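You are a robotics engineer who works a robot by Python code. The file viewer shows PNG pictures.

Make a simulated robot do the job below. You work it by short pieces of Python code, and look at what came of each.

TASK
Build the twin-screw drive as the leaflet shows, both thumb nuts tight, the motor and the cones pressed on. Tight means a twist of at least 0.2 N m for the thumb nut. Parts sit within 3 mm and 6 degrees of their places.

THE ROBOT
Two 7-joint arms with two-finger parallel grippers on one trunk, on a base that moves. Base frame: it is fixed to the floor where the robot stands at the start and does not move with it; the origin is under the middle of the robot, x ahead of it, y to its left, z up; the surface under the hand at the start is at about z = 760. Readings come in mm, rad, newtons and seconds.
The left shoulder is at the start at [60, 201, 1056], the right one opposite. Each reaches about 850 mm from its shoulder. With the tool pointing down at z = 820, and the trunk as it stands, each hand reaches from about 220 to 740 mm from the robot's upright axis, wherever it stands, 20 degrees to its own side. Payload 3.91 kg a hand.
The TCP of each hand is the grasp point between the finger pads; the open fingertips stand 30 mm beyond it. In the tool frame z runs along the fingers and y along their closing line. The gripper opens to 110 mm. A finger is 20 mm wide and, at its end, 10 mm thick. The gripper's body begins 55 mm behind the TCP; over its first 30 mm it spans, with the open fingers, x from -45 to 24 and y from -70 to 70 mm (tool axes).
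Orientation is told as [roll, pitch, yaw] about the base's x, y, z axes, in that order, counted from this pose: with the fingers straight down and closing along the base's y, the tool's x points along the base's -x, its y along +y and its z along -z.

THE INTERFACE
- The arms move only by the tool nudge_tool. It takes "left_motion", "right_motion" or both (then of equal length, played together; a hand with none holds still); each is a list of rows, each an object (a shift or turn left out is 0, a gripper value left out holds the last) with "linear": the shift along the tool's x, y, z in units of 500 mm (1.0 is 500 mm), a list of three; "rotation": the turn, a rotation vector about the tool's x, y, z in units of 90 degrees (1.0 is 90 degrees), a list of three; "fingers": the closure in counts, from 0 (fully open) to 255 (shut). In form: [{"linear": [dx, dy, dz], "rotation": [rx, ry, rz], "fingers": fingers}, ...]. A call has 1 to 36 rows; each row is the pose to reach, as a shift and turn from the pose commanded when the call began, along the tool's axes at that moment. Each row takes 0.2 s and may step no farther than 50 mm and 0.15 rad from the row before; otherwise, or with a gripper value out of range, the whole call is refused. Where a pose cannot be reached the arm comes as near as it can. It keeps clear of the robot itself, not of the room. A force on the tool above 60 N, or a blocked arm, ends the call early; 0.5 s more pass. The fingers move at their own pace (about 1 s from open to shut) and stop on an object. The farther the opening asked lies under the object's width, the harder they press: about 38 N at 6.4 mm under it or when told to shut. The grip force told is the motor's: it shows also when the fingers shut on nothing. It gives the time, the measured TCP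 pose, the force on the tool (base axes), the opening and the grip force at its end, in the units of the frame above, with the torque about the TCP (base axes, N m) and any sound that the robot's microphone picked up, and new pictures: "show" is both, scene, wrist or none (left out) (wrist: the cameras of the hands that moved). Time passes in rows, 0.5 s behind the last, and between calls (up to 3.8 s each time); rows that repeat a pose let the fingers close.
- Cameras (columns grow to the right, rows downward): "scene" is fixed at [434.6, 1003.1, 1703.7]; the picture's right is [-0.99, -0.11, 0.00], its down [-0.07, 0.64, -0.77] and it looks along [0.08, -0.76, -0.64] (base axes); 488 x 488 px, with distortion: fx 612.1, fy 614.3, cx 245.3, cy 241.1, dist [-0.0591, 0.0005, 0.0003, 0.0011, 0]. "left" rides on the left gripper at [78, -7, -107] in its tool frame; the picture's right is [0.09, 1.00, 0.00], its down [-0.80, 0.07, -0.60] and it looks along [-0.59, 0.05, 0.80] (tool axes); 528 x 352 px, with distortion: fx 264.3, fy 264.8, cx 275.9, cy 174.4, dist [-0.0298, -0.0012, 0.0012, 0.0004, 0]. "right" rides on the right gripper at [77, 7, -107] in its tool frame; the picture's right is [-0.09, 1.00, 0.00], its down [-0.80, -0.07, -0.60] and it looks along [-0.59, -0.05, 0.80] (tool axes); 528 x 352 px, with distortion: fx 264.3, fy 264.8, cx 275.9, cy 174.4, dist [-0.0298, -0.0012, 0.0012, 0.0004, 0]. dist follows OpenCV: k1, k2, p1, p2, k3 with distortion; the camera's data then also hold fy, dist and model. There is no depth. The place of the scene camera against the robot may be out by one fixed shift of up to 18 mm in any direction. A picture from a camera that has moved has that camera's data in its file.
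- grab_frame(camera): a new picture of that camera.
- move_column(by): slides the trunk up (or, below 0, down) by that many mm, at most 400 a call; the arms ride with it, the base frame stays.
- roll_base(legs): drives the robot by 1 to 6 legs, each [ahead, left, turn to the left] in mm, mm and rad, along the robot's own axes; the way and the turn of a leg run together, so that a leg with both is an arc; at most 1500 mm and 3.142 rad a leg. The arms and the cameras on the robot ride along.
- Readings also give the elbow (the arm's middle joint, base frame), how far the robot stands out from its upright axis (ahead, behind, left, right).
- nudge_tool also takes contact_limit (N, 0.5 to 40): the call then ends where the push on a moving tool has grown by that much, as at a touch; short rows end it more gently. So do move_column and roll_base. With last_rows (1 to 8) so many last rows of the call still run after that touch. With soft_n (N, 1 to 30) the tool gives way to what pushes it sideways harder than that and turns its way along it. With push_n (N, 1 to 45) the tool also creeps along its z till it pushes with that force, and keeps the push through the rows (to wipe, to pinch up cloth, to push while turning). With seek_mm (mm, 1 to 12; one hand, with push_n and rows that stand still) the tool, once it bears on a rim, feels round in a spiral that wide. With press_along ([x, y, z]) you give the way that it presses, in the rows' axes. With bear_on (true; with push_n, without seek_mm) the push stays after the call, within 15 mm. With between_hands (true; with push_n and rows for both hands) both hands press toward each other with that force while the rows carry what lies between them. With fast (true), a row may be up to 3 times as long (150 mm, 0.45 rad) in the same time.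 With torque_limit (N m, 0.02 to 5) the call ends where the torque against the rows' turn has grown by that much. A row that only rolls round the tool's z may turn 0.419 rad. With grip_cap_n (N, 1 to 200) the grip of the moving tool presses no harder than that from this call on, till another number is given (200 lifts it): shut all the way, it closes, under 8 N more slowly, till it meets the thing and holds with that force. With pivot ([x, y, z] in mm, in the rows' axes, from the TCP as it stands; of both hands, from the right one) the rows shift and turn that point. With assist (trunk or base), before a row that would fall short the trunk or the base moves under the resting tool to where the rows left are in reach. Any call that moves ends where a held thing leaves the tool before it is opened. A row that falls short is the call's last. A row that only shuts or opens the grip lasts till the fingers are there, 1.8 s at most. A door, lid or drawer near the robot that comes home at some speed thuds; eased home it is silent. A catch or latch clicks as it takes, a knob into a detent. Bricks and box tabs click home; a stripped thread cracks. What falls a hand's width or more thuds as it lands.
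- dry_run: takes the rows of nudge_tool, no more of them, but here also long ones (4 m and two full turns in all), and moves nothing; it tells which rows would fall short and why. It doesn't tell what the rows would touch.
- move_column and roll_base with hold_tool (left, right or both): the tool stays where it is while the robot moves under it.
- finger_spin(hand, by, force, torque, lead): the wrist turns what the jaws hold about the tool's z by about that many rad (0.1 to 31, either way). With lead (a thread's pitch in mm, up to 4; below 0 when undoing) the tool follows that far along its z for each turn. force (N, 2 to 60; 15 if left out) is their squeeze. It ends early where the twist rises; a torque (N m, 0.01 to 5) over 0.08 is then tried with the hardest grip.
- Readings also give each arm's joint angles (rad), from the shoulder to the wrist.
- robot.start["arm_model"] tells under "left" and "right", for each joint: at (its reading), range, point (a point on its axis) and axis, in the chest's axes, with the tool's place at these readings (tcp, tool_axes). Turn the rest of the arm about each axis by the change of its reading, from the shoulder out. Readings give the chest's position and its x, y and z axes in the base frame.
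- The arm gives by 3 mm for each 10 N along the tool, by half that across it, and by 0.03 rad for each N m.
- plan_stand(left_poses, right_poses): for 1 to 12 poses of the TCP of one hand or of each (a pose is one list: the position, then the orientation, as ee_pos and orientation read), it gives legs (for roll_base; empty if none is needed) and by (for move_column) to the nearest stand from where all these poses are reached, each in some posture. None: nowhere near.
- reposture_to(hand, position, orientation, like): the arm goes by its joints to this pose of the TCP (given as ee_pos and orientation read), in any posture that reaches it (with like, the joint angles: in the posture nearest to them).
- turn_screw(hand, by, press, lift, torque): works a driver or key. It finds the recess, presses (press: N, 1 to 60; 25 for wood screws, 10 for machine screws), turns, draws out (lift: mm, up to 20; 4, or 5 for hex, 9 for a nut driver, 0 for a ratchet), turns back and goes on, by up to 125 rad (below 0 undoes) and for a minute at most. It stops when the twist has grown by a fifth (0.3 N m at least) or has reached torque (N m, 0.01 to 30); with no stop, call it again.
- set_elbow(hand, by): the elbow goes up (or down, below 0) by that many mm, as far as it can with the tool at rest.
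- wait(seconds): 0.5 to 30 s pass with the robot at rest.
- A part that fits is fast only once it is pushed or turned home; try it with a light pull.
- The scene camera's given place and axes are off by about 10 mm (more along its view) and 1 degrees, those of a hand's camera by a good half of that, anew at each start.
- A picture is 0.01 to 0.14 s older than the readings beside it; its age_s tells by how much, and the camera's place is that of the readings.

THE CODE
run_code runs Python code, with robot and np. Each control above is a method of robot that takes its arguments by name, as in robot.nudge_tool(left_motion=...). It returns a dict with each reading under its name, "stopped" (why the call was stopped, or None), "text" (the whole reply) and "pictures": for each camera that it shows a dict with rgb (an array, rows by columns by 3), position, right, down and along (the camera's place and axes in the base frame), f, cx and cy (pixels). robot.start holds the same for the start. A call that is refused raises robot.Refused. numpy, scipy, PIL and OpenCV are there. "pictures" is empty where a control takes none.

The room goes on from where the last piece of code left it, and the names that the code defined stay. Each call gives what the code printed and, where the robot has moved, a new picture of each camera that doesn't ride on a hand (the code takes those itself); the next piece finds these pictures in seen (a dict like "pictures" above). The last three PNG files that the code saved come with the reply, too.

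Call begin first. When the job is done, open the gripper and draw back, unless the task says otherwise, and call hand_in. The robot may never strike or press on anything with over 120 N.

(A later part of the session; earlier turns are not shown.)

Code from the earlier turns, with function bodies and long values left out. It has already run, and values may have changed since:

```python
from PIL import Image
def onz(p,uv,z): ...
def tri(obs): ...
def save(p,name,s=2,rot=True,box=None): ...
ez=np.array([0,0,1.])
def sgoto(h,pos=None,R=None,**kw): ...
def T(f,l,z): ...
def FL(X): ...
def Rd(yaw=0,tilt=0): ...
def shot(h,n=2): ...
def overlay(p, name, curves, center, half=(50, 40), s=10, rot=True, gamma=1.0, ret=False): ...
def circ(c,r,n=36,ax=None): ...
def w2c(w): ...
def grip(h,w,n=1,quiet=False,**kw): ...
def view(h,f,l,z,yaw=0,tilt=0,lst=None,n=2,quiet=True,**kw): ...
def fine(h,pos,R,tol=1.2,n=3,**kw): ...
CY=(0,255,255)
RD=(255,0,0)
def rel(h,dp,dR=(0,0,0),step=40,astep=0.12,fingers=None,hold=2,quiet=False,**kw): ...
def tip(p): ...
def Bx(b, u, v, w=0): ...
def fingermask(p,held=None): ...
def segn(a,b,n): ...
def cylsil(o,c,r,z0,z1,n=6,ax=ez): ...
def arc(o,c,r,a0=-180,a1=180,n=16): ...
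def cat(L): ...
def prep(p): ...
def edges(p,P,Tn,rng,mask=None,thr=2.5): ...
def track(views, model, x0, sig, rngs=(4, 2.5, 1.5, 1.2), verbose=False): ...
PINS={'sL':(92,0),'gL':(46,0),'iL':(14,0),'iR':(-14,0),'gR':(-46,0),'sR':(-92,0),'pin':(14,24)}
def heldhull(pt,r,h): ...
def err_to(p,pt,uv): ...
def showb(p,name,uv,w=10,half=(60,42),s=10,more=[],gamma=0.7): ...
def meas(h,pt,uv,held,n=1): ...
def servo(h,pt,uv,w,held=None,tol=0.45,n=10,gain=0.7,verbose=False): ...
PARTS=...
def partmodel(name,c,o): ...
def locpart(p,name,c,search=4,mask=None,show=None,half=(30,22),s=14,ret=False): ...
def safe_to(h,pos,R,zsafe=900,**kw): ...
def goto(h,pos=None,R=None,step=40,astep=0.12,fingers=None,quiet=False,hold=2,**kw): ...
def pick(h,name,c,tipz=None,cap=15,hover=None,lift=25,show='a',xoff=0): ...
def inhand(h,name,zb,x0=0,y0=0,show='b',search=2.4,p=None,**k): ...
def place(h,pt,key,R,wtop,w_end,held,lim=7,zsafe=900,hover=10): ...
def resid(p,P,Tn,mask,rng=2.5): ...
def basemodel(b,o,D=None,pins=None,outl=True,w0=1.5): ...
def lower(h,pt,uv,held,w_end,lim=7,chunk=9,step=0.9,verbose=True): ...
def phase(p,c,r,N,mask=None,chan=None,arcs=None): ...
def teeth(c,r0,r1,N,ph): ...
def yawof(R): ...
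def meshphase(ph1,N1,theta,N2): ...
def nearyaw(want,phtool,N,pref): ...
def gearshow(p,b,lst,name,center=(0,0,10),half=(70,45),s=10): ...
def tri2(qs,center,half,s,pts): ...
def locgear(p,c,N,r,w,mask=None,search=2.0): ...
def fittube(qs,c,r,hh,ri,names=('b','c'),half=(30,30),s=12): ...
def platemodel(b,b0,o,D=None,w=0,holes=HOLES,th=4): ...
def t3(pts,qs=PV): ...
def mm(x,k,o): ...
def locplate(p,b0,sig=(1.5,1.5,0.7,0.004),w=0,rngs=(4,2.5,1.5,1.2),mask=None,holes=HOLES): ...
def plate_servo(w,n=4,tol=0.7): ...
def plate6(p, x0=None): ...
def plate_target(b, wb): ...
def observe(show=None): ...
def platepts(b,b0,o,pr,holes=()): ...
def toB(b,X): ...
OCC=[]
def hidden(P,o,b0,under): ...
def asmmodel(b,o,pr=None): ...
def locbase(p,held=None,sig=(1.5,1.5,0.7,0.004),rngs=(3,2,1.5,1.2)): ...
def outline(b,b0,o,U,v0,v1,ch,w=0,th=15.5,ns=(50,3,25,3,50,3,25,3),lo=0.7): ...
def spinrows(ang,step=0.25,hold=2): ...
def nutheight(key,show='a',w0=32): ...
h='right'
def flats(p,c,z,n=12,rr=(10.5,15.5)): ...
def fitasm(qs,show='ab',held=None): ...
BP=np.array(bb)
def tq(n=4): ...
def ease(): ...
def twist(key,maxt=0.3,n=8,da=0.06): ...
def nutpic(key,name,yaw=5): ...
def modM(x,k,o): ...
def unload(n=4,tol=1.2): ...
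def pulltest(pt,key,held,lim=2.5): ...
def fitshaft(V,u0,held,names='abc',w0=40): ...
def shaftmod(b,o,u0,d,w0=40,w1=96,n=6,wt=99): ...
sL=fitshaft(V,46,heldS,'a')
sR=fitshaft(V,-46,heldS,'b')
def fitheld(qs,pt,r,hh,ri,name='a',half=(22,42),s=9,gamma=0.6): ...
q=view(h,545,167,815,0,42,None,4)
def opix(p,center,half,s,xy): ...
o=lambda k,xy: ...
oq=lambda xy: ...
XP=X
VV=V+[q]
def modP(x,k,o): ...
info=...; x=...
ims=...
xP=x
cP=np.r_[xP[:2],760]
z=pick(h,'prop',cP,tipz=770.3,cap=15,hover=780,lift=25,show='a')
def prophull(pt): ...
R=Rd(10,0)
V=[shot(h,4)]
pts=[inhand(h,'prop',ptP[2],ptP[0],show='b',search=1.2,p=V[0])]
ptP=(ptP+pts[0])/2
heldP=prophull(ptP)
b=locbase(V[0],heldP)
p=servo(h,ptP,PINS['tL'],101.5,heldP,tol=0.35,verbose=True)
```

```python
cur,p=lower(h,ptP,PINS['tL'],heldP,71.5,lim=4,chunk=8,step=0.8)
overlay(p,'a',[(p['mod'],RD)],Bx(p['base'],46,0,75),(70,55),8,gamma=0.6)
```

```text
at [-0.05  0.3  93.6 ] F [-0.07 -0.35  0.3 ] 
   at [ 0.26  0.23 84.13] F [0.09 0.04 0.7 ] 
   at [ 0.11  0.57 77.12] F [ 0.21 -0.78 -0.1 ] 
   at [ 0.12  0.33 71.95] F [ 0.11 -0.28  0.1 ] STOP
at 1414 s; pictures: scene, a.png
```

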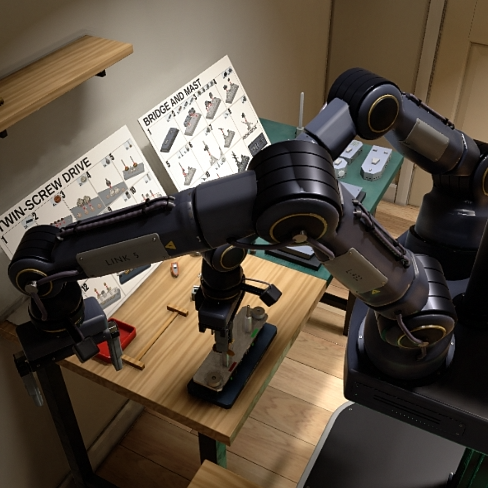

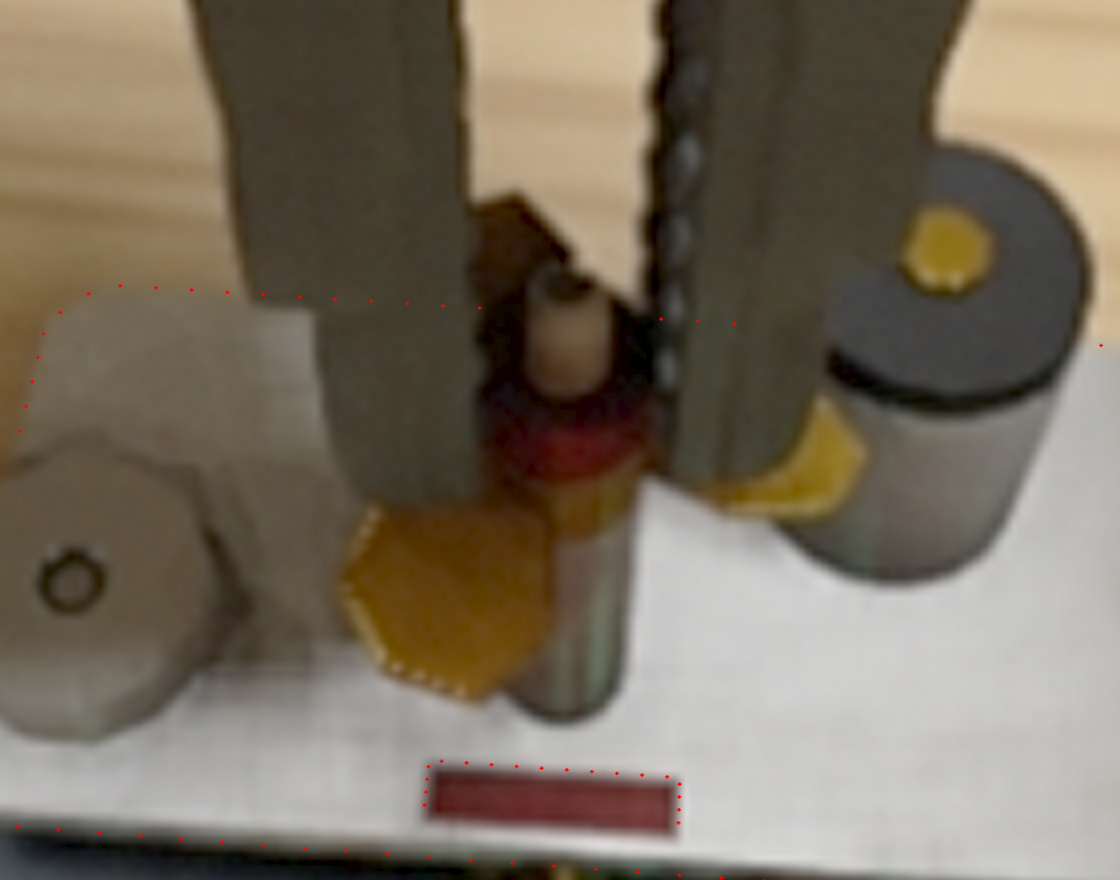

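```python
grip(h,24,n=2)
r=rel(h,[0,0,55],step=10,contact_limit=4,quiet=True)
OCC.append((46,0,24,72,80))
p=shot(h,2); overlay(p,'c',[],Bx(BP,20,0,60),(110,70),5,gamma=0.7)
goto(h,T(480,300,940),Rd(0,0),step=25,quiet=True,fingers=w2c(28))
V=[]
view(h,600,-172,905,0,0,None,1)
view(h,600,-172,850,0,0,V,4)
cG=locpart(V[0],'prop',T(578,-172,760),6,mask=fingermask(V[0]),show='a',half=(50,45),s=9)
save(V[0],'b',2)
```

```text
right t 1414.5 fl [403.78 468.6  889.9 ] rpy [-0.06  0.29 10.23] Fm [ 0.25  0.31 -0.04] T [-0.01  0.01  0.02] w 23.8 gf 0.0 
   prop [ 576.64 -171.84  760.  ] 29 / 47
at 1424 s; pictures: scene, c.png, a.png, b.png
```

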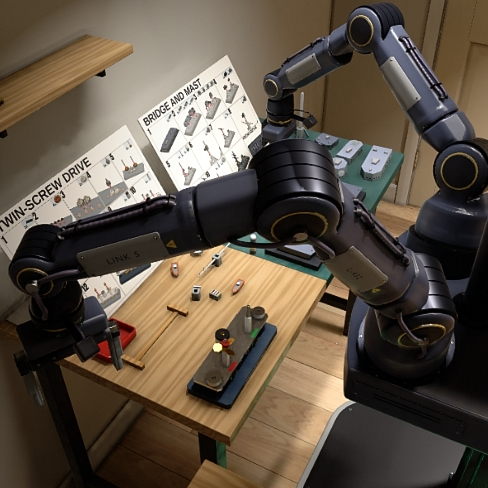

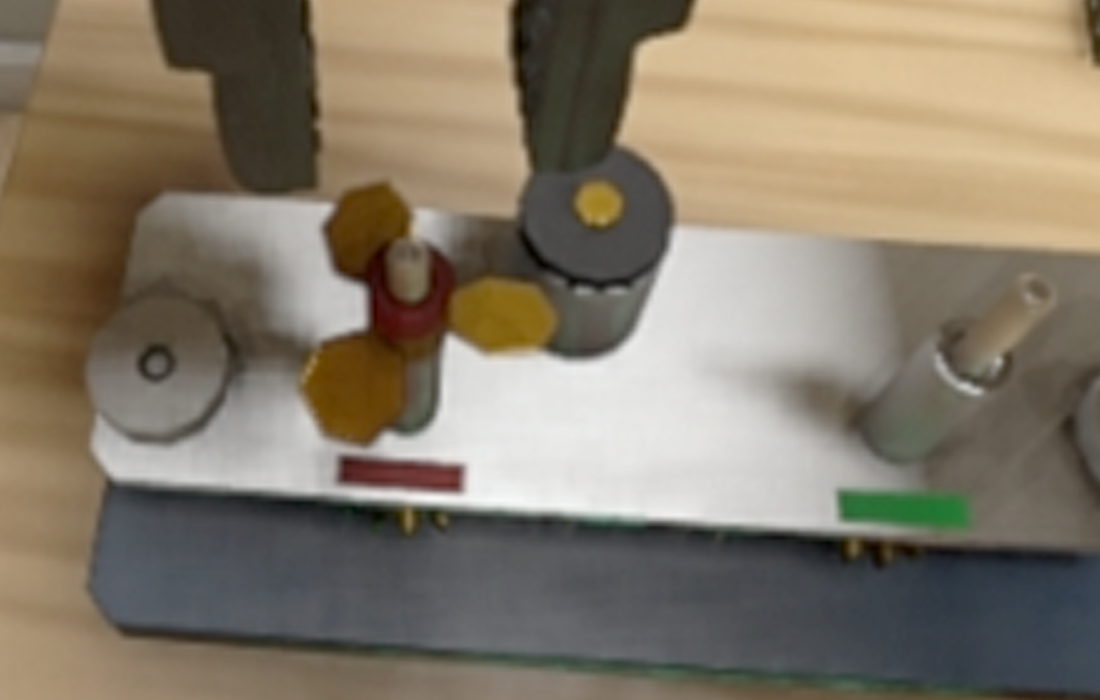

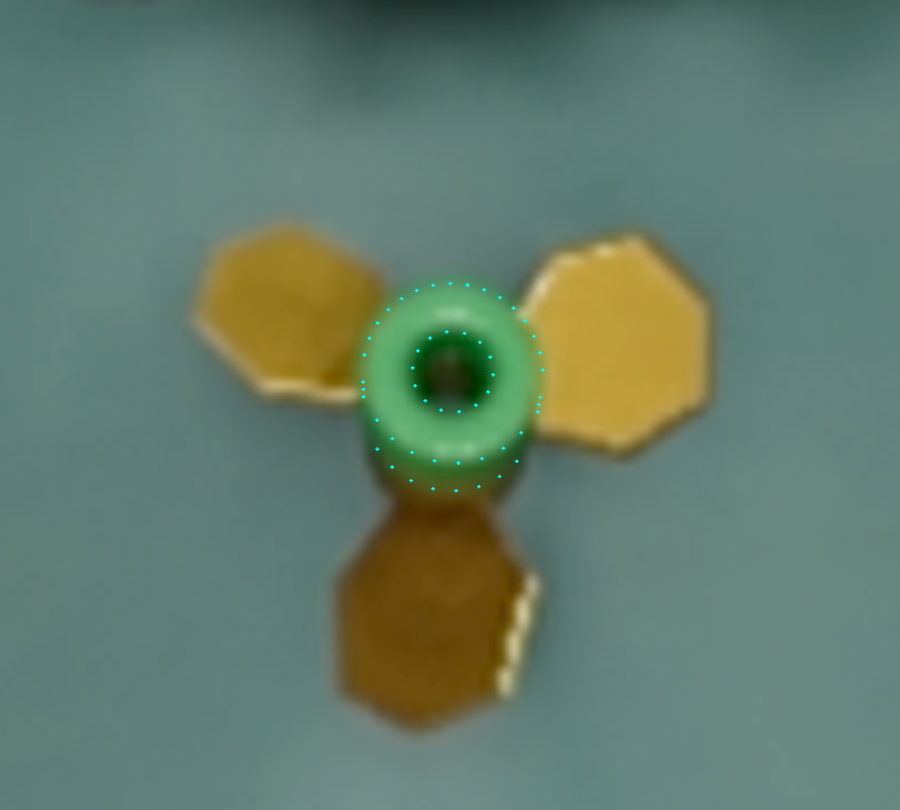

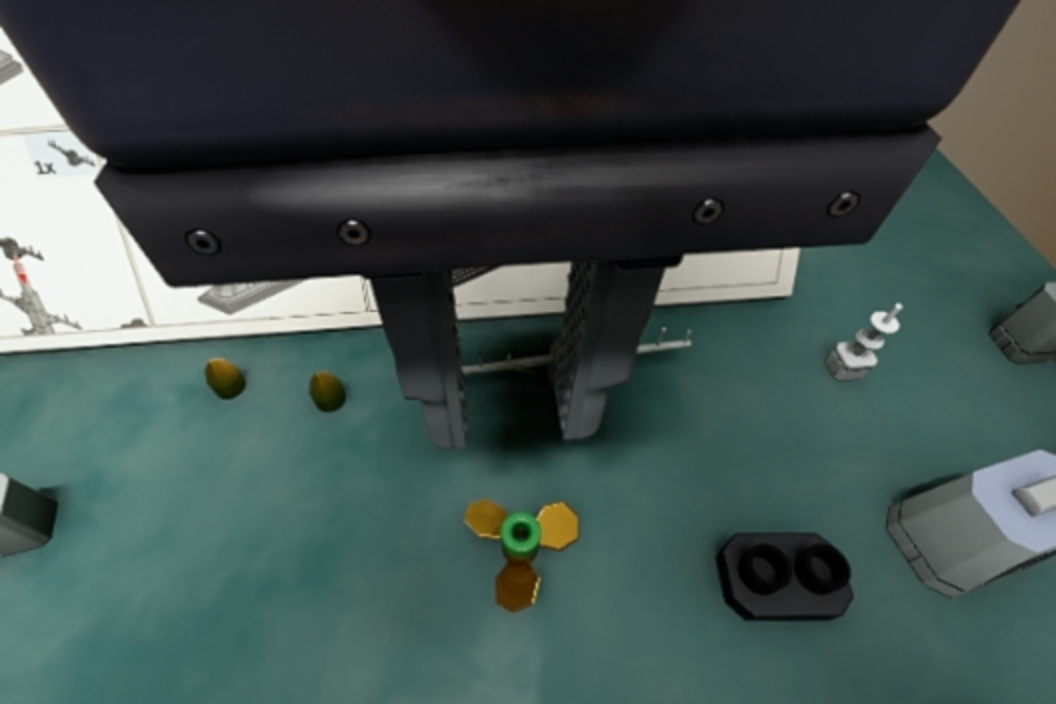

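```python
an=[]
for xy in [(207,242),(708,295),(418,730)]:
    X=onz(V[0],opix(V[0],cG+8.5*ez,(50,45),9,xy),764.5); d=FL(X)-FL(cG); an.append(np.degrees(np.arctan2(d[1],d[0]))); print(d,an[-1])
aG=np.mean([(a+90+60)%120-60 for a in an]); print('blade offset from -90:',aG)
yp=aG+5-1.3
sgoto(h,np.r_[cG[:2],825],Rd(yp,0),fingers=w2c(28),step=10)
z=pick(h,'prop',cG,tipz=770.0,cap=15,hover=780,lift=25,show='a')
ptG=inhand(h,'prop',30+z-760)
p=shot(h,3); overlay(p,'c',[(circ(p['tcp']+p['R']@ptG,7.3,24),CY)],p['tcp']+p['R']@ptG,(60,50),9,gamma=0.7)
```

```text
[16.7  18.82  4.5 ] 48.40854169743456
[  8.3  -22.66   4.5 ] -69.88113553365706
[-22.88   4.8    4.5 ] 168.14871529113609
blade offset from -90: 18.8920404849712
right t 1425.9 fl [ 576.37 -175.32  825.6 ] rpy [ 0.17  0.   22.77] Fm [-0.05  0.1  -0.16] T [ 0.01  0.03 -0.01] w 27.9 gf 0.1 
   prop [ 578.31 -171.43  760.  ] 37 / 44
   prop [ 577.31 -170.67  760.  ] 35 / 46
   off [-0.08 -0.43  0.  ]
right t 1432.2 fl [ 577.32 -170.5   801.9 ] rpy [ 0.23  0.   22.77] Fm [ 0.11 -0.01 -0.37] T [-0.03 -0.   -0.02] w 13.0 gf 11.3 
   tip z 770.2026119308994 770.238980871321 771.9
right t 1434.2 fl [ 576.54 -170.18  825.1 ] rpy [ 0.29 -0.23 22.72] Fm [-0.22 -0.25 -0.18] T [ 0.03 -0.02  0.02] w 13.0 gf 11.1 
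   prop [ 575.74 -170.67  784.72] 31 / 36
   in hand [ 0.11 -0.21 40.18]
at 1434 s; pictures: scene, a.png, b.png, c.png
```

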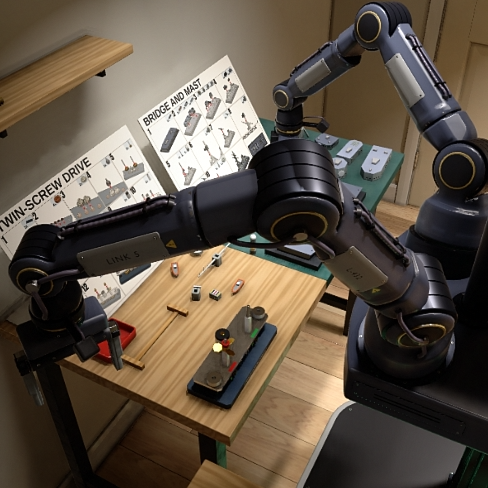

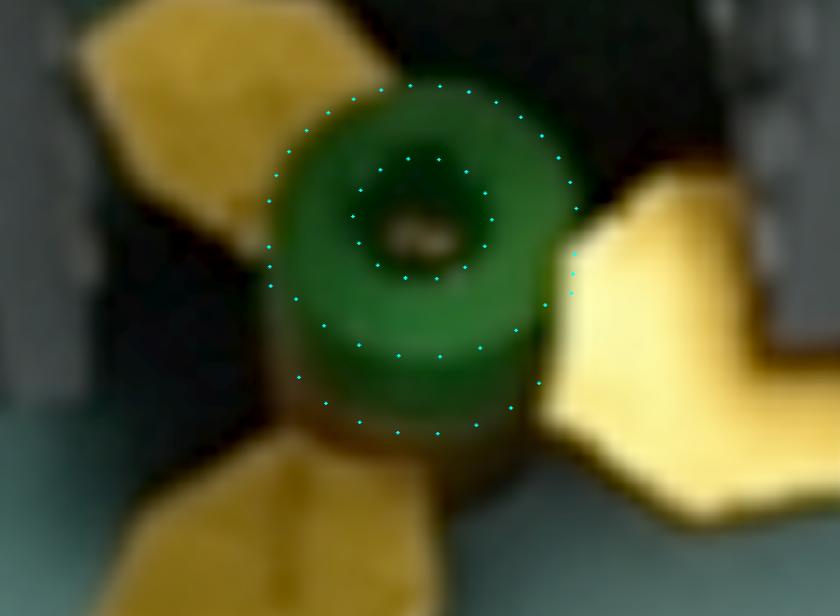

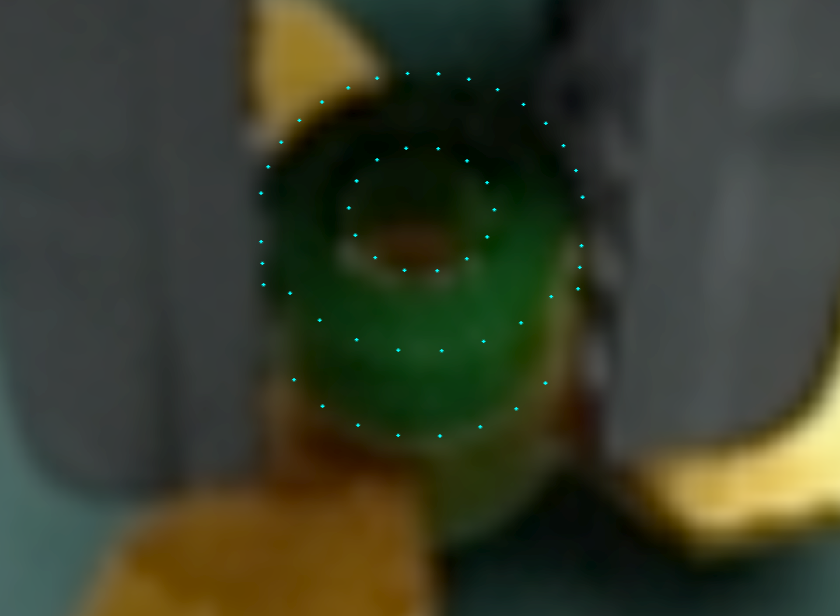

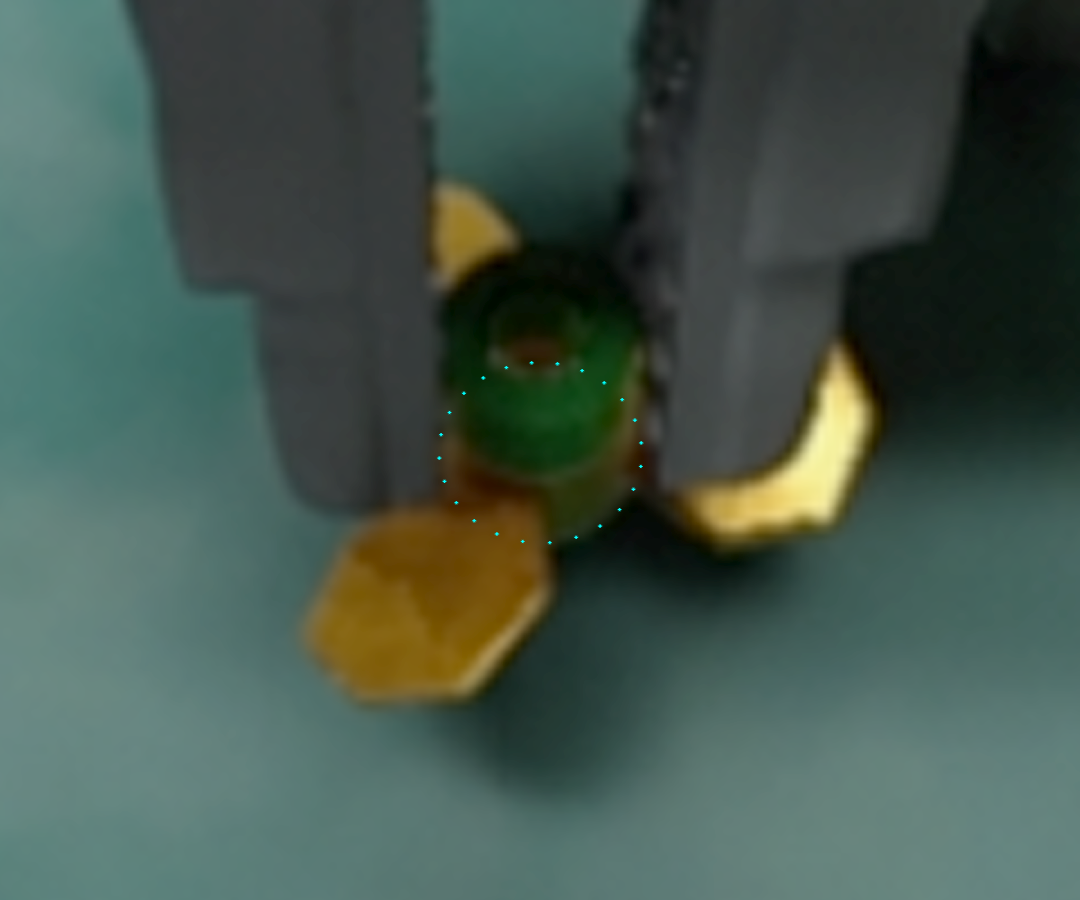

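```python
ptG=np.array([0.2,0.0,40.5]); heldP=prophull(ptG)
R=Rd(5,0)
safe_to(h,Bx(BP,*PINS['tR'],109)-R@ptG,R,zsafe=940)
p=servo(h,ptG,PINS['tR'],101.7,heldP,tol=0.35,verbose=True)
overlay(p,'b',[(p['mod'],RD),(shaftmod(p['base'],p['position'],-46,sR[:4],w0=74)[0],CY),(circ(p['tcp']+p['R']@ptG,7.3,24),CY)],Bx(p['base'],-46,0,90),(70,55),8,gamma=0.7)
cur,p=lower(h,ptG,PINS['tR'],heldP,71.5,lim=4,chunk=8,step=0.8)
overlay(p,'a',[(p['mod'],RD)],Bx(p['base'],-46,0,75),(70,55),8,gamma=0.6)
```

```text
servo [ 0.01  2.06 -5.88]
  servo [0.7  1.15 0.5 ]
  servo [0.67 0.57 0.4 ]
  servo [-1.38  0.1   0.94]
  servo [-0.3  -0.84  0.47]
  servo [0.03 0.25 0.31]
  servo 5 [0.03 0.25 0.31] base [405.01 422.86 774.55] 1.36 111 159
   at [ 1.33 -0.38 92.52] F [ 0.6 -0.4  0.1] 
   at [ 0.42  0.14 86.48] F [ 0.22 -0.02  0.2 ] 
   at [ 0.68  0.46 78.65] F [ 0.02 -0.32  0.  ] 
   at [ 0.07  0.58 72.41] F [-0.75 -1.06 -0.2 ] STOP
at 1455 s; pictures: scene, b.png, a.png
```

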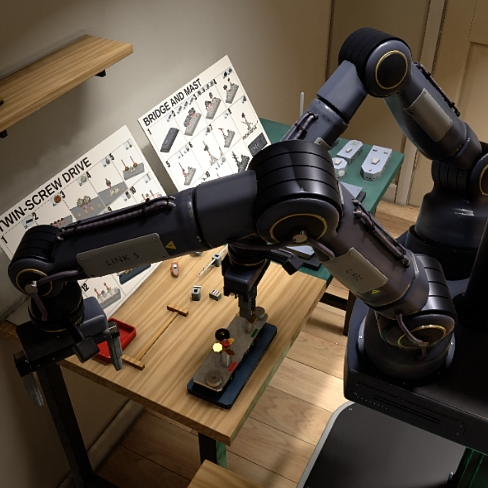

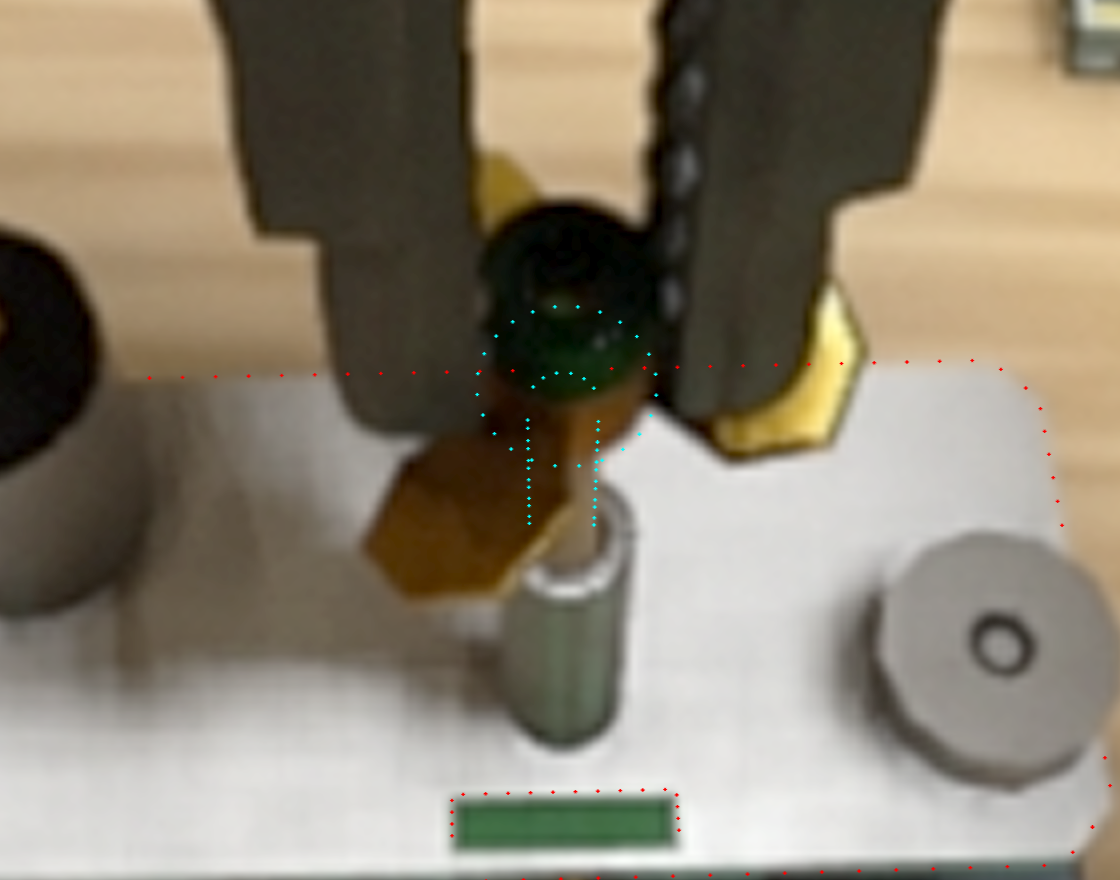

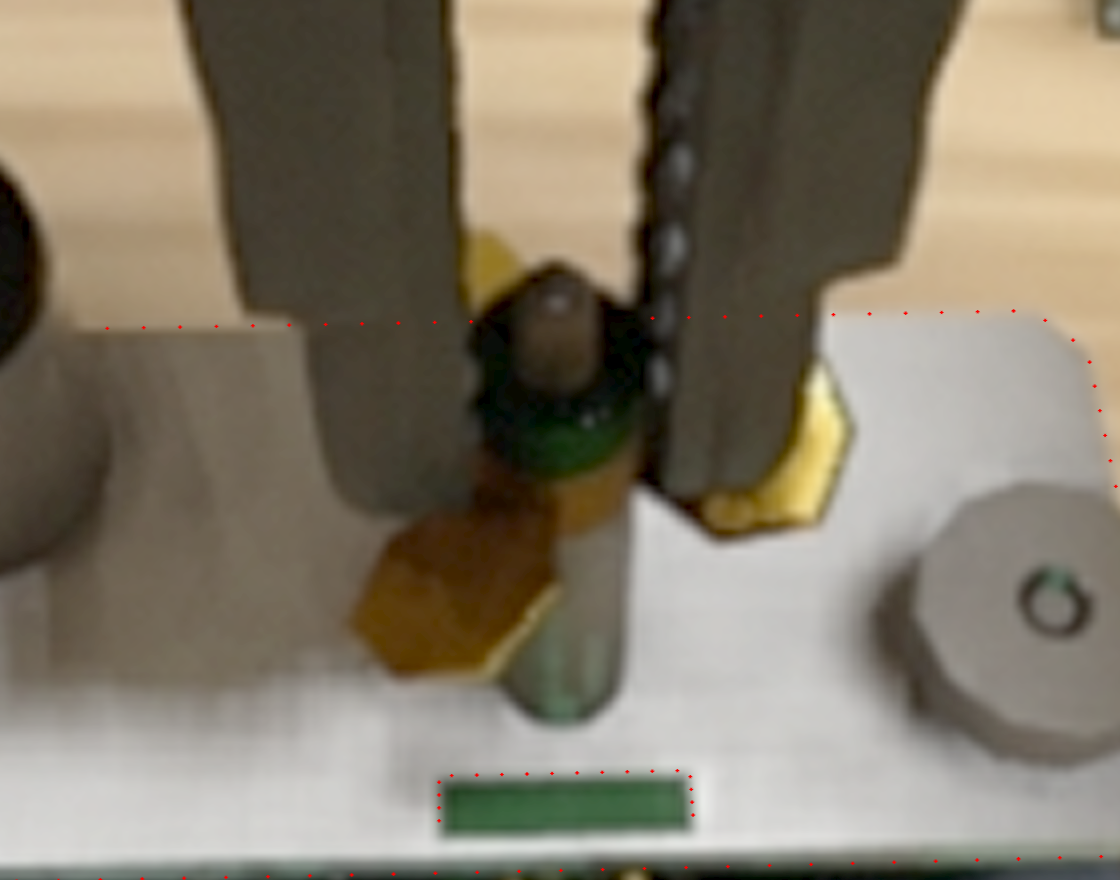

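```python
grip(h,24,n=2)
r=rel(h,[0,0,55],step=10,contact_limit=4,quiet=True)
OCC.append((-46,0,24,72,80))
p=shot(h,2); overlay(p,'c',[],Bx(BP,0,0,60),(130,70),5,gamma=0.7)
goto(h,T(480,280,940),Rd(0,0),step=25,quiet=True,fingers=w2c(60))
V=[]
view(h,630,-95,900,0,0,None,1)
view(h,645,-95,835,0,0,V,4)
view(h,635,-105,825,40,15,V,4)
view(h,635,-85,825,-40,15,V,4)
view(h,630,-95,840,0,25,None,1)
view(h,640,-95,815,0,42,V,4)
cC=T(648,-95,760)
ims=[overlay(q,None,[],cC+9*ez,(24,26),13,gamma=0.6) for q in V]
Image.fromarray(np.vstack([np.hstack(ims[:2]),np.hstack(ims[2:])])).save('a.png')
save(V[3],'b',2)
```

```text
right t 1455.7 fl [403.75 376.57 886.6 ] rpy [0.34 0.23 4.95] Fm [-0.02  0.01 -0.39] T [ 0.01 -0.05 -0.04] w 24.2 gf 0.0
at 1473 s; pictures: scene, c.png, a.png, b.png
```

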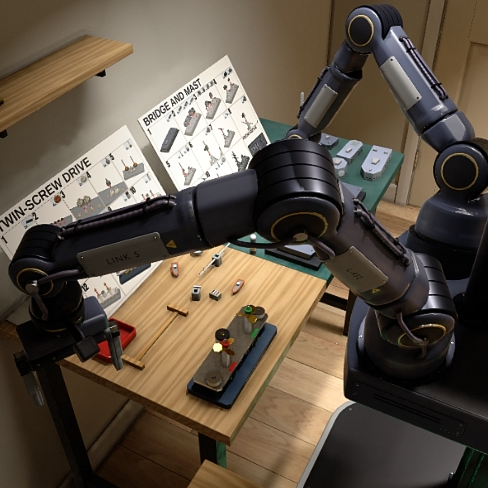

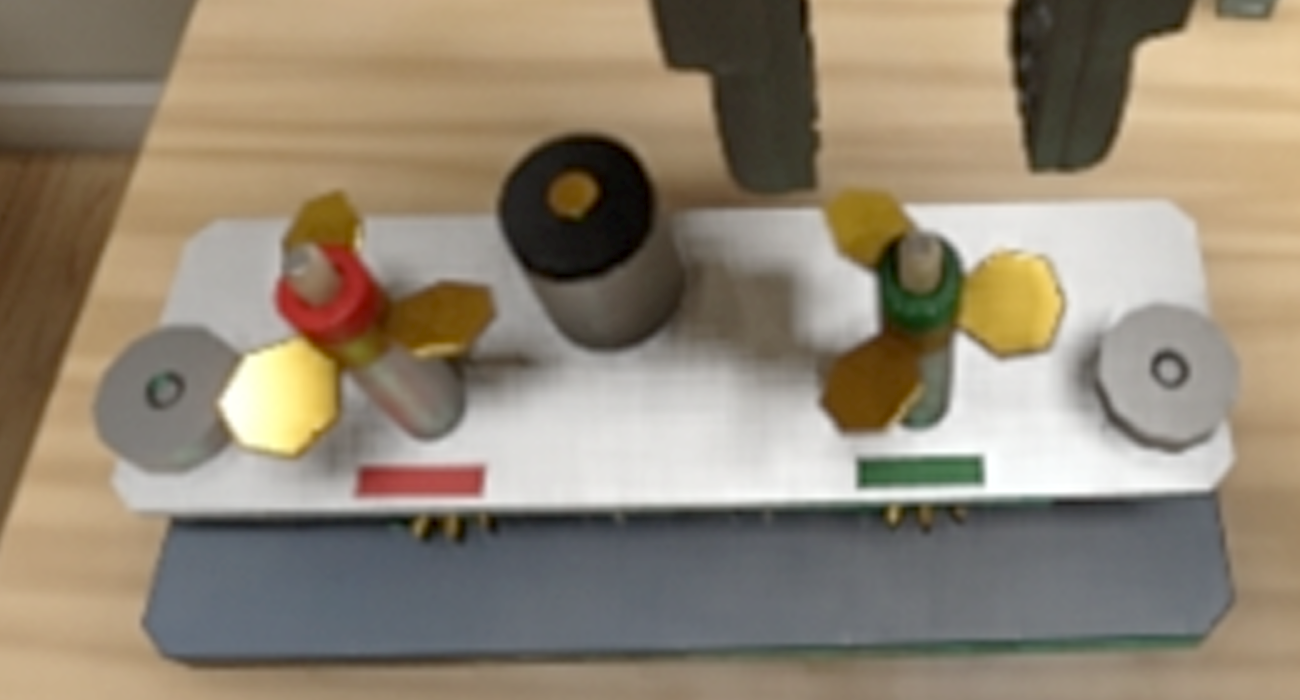

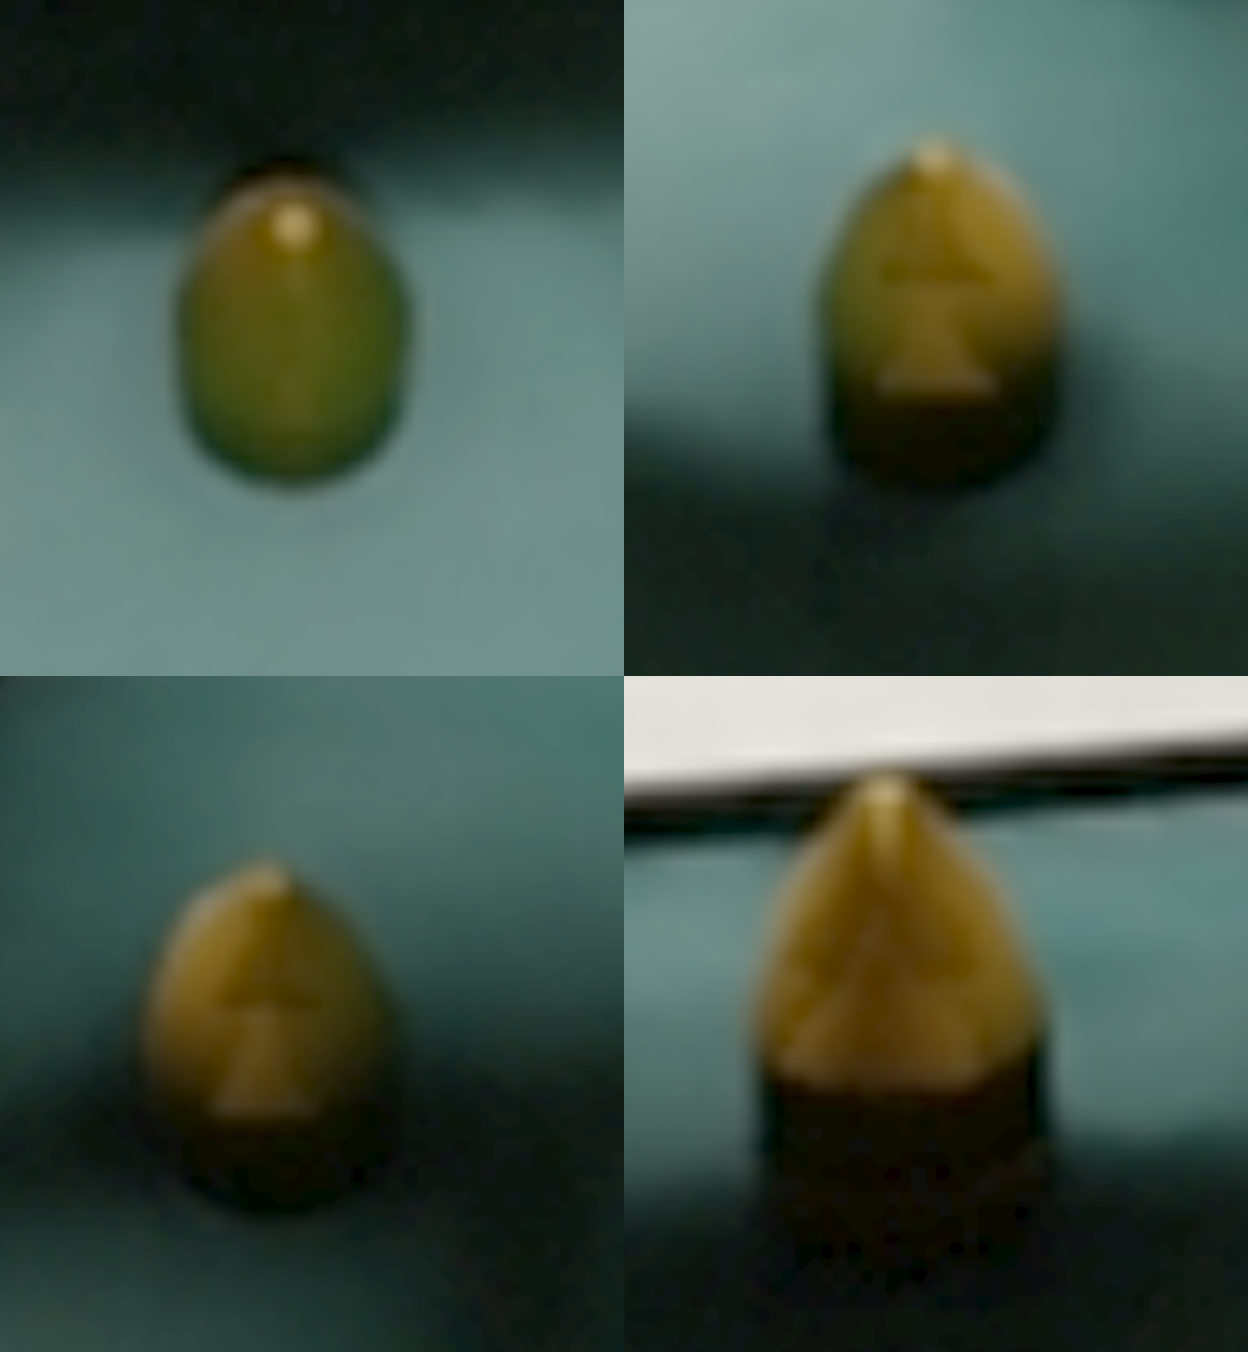

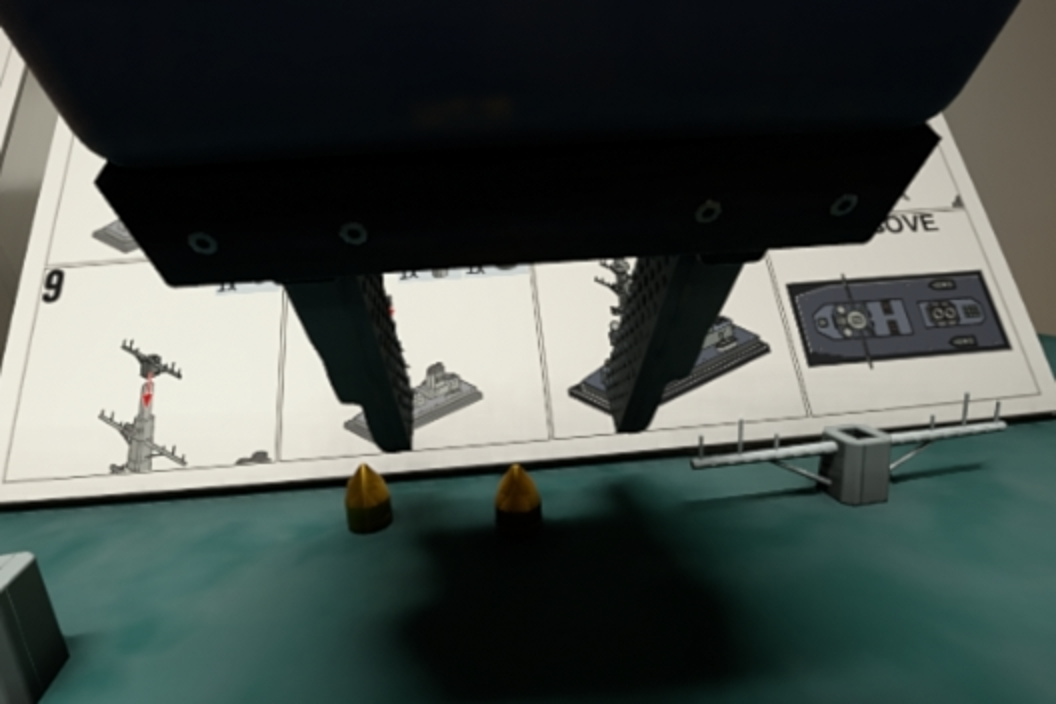

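```python
o=lambda k,xy: (V[k],opix(V[k],cC+9*ez,(24,26),13,xy))
X,e=tri([o(0,(293,222)),o(1,(309,157)),o(2,(270,204)),o(3,(261,114))]); print(FL(X),e)
cC1=np.r_[X[:2],760]; HC=X[2]-760
ims=[overlay(q,None,[(circ(cC1,6.7,30),CY),(circ(cC1+10*ez,6.7,30),RD),(X[None],CY)],cC+9*ez,(24,26),13,gamma=0.45) for q in V]
Image.fromarray(np.vstack([np.hstack(ims[:2]),np.hstack(ims[2:])])).save('a.png')
overlay(V[3],'b',[],T(660,-48,770),(24,26),13,gamma=0.5)
```

```text
[649.85 -93.66 779.64] [array([ 0.5, -0. ]), array([ 0.1, -1.1]), array([0.4, 0.3]), array([-0.3,  0.8])]
at 1473 s; pictures: a.png, b.png
```

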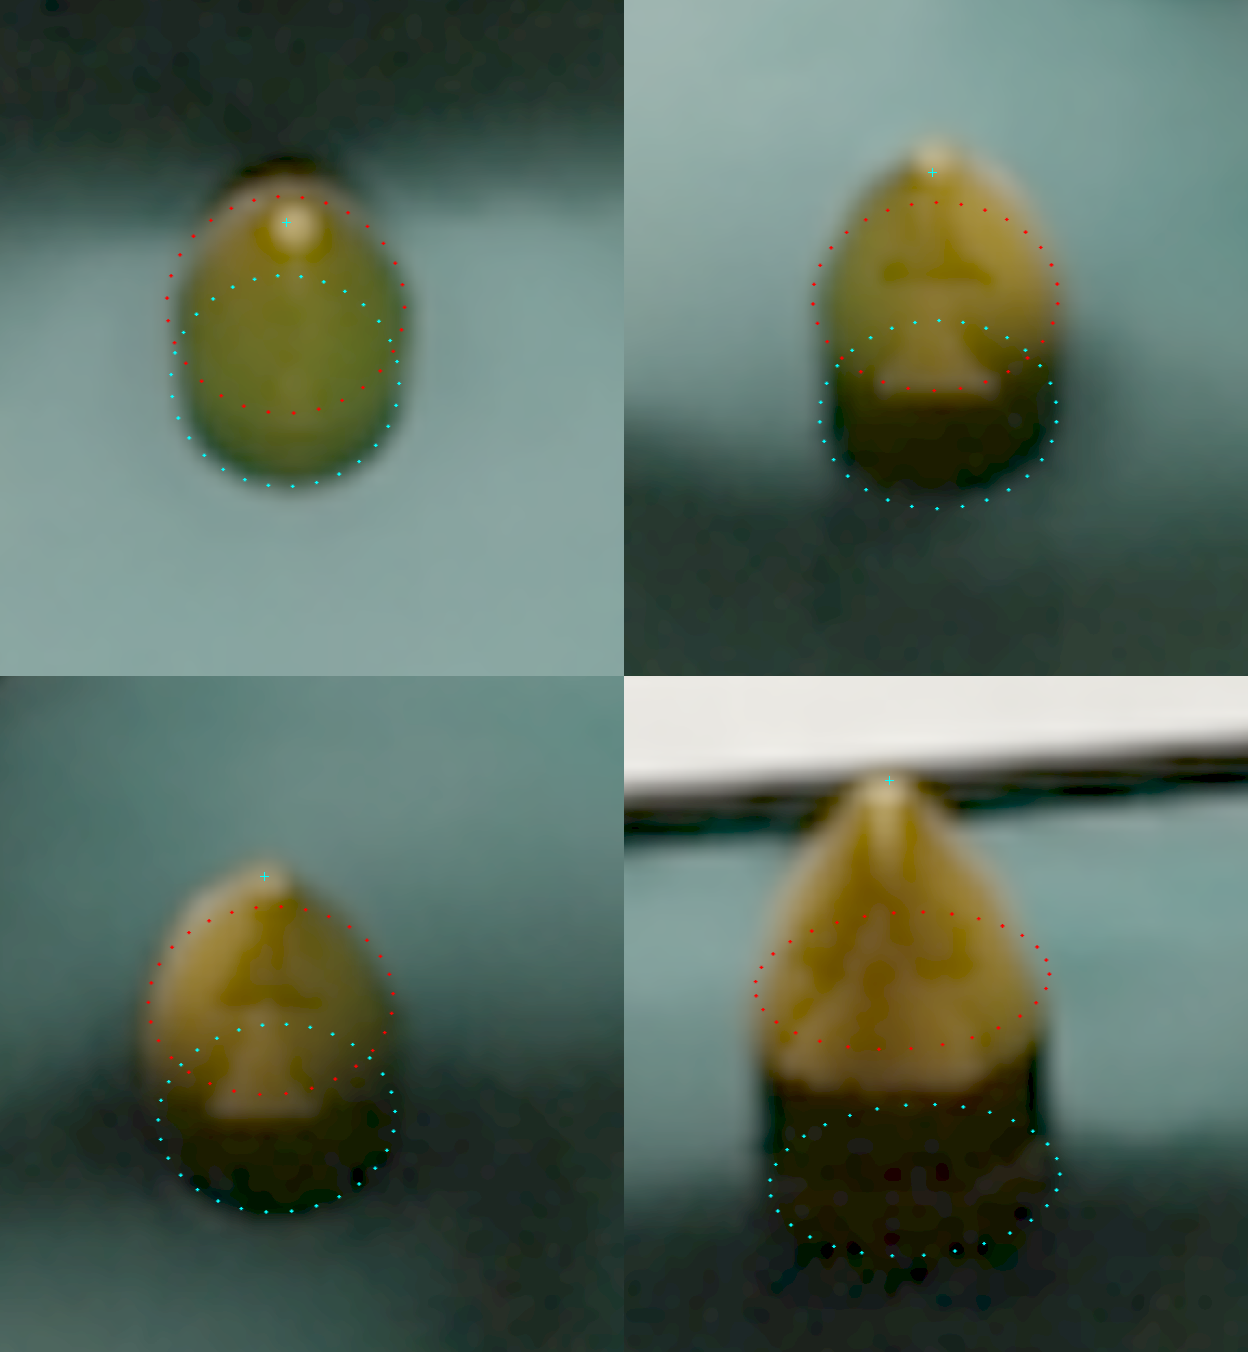

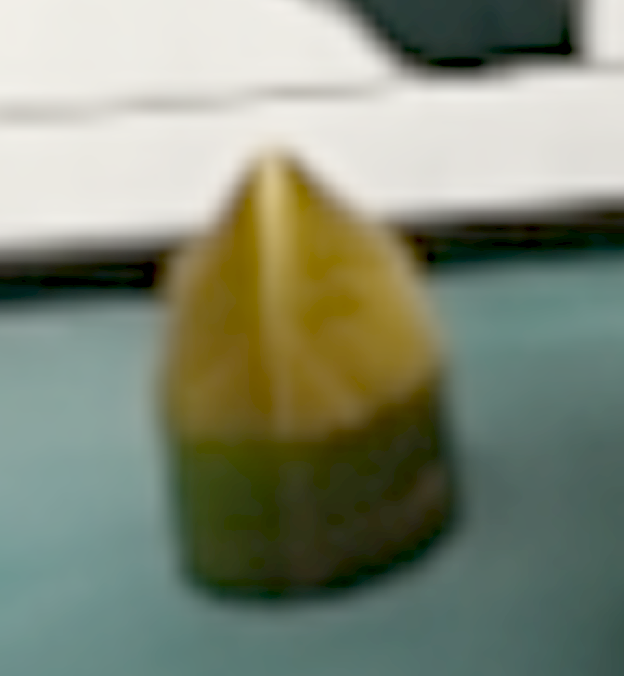

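```python
def modC(x,k,o):
    cc=np.r_[x[:2],760]
    return cat([arc(o,cc+0.1*ez,6.7,100,260,16),arc(o,cc+15.5*ez,x[2],-50,50,8)]+cylsil(o,cc,6.7,1,7,4))
x,info=track([(V[0],None)],modC,np.r_[cC1[:2],4.2],[1,1,1],(2.5,1.5,1.2)); print(FL(np.r_[x[:2],760]),x[2],info['inl'],info['n'])
PARTS['cone']={'arcs':[(6.7,0.1,100,260,16),(float(x[2]),15.5,-50,50,8)],'cyl':[(6.7,1,7,4)],'h':18,'r':6.8}
overlay(V[0],'c',[(modC(x,0,V[0]['position'])[0],CY)],cC+9*ez,(24,26),13,gamma=0.6)
view(h,630,-95,845,0,20,None,1)
sgoto(h,np.r_[cC1[:2],825],Rd(0,0),fingers=w2c(28),step=10)
z=pick(h,'cone',cC1,tipz=761.6,cap=20,hover=770,lift=25,show='a')
ptC=inhand(h,'cone',30+z-760)
```

```text
[649.41 -93.98 760.  ] 5.003441384706017 32 32
right t 1476.3 fl [649.85 -95.22 824.8 ] rpy [ 0.17  0.46 -0.15] Fm [-0.13 -0.04  0.39] T [-0.    0.03 -0.01] w 36.2 gf 0.0 
   cone [649.15 -94.59 760.  ] 31 / 32
   cone [649.95 -93.58 760.  ] 25 / 30
   cone [648.6  -94.22 760.  ] 27 / 31
   off [ 0.44 -0.17  0.  ]
right t 1482.0 fl [648.76 -95.45 792.3 ] rpy [ 0.34  0.11 -0.09] Fm [-0.08 -0.09 -0.1 ] T [ 0.02 -0.03 -0.01] w 13.2 gf 18.8 
   tip z 763.9114706531095 763.0444235477979 762.3
right t 1483.6 fl [647.56 -94.1  817.5 ] rpy [ 0.34  0.11 -0.09] Fm [ 0.    0.63 -0.18] T [ 0.01 -0.01 -0.02] w 13.2 gf 18.7 
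   cone [649.47 -92.87 785.11] 26 / 27
   in hand [-0.79  0.17 33.15]
at 1484 s; pictures: scene, c.png, a.png, b.png
```

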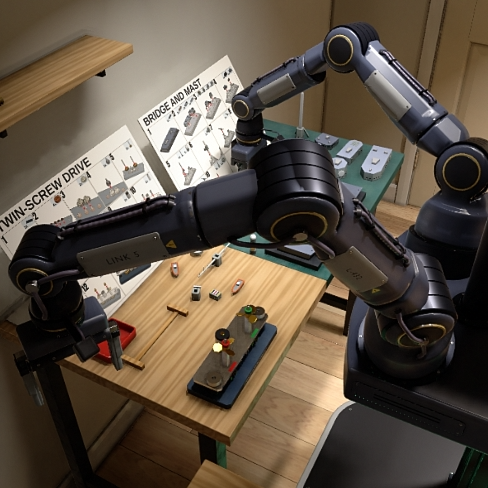

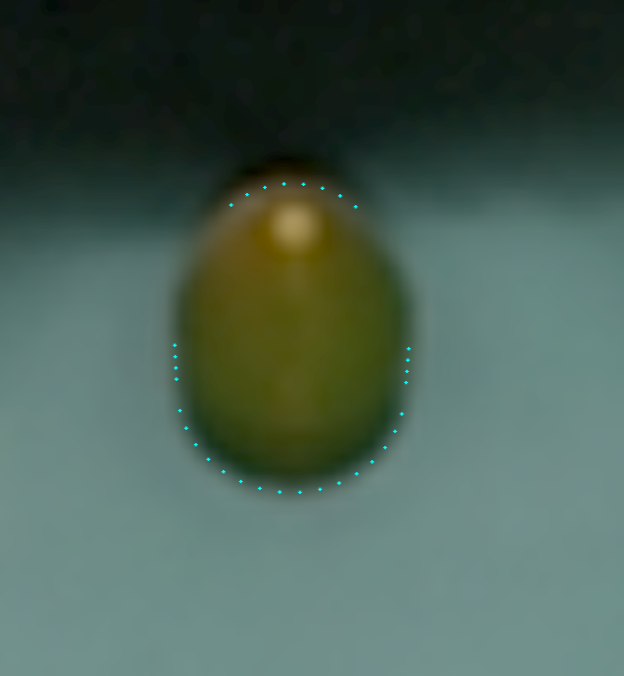

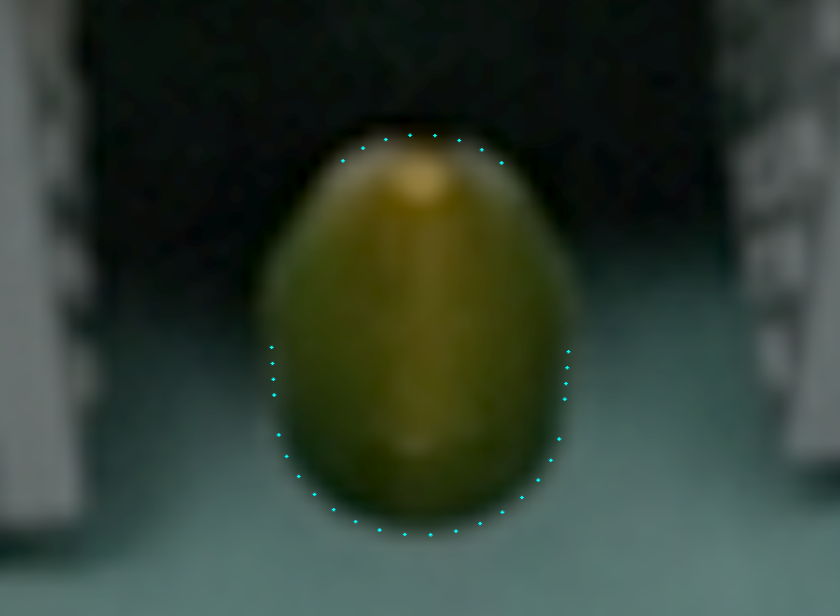

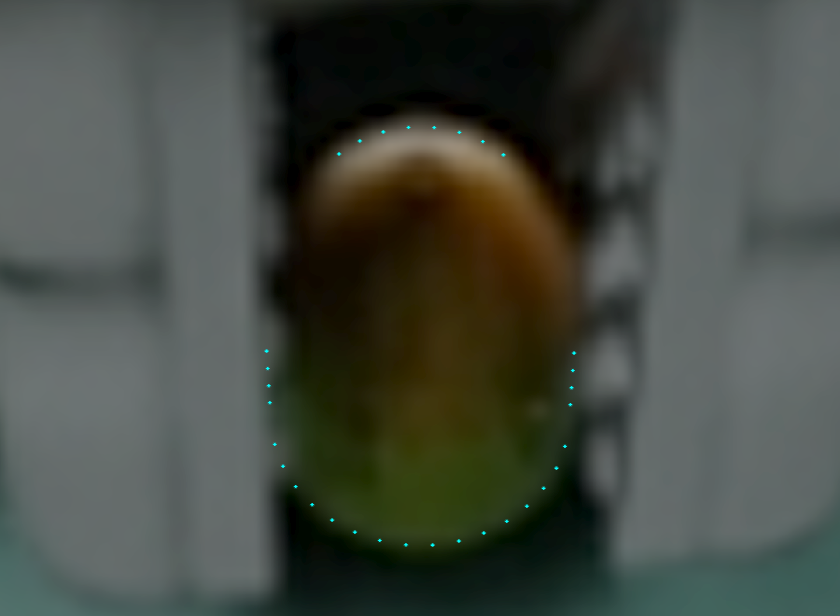

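```python
heldC=heldhull(ptC,7.2,20)
R=Rd(5,0)
safe_to(h,T(404,468,935),R,zsafe=935)
p=shot(h,4); pt2=inhand(h,'cone',ptC[2],ptC[0],show='b',search=1.2,p=p)
ptC=(ptC+pt2)/2; heldC=heldhull(ptC,7.2,20)
fine(h,Bx(BP,*PINS['tL'],108)-R@ptC,R,step=10,n=2)
p=servo(h,ptC,PINS['tL'],101.7,heldC,tol=0.35,verbose=True)
overlay(p,'a',[(p['mod'],RD),(shaftmod(p['base'],p['position'],46,sL[:4],w0=88)[0],CY),(circ(p['tcp']+p['R']@ptC,6.7,24),CY)],Bx(p['base'],46,0,90),(70,55),8,gamma=0.7)
```

```text
cone [405.54 469.52 900.42] 21 / 25
   in hand [-0.95  0.28 33.15]
  servo [ 0.74  0.09 -5.38]
  servo [-0.37  1.02  0.67]
  servo [0.57 0.55 0.04]
  servo [0.52 0.6  0.07]
  servo [-0.57 -0.04 -0.04]
  servo [-0.68 -0.43 -0.21]
  servo [-0.61 -0.49 -0.13]
  servo [ 0.18 -0.53 -0.2 ]
  servo [ 0.76  0.27 -0.48]
  servo [-0.25 -0.69 -0.62]
  servo 9 [-0.25 -0.69 -0.62] base [404.24 421.87 774.85] 1.27 114 145
at 1499 s; pictures: scene, b.png, a.png
```

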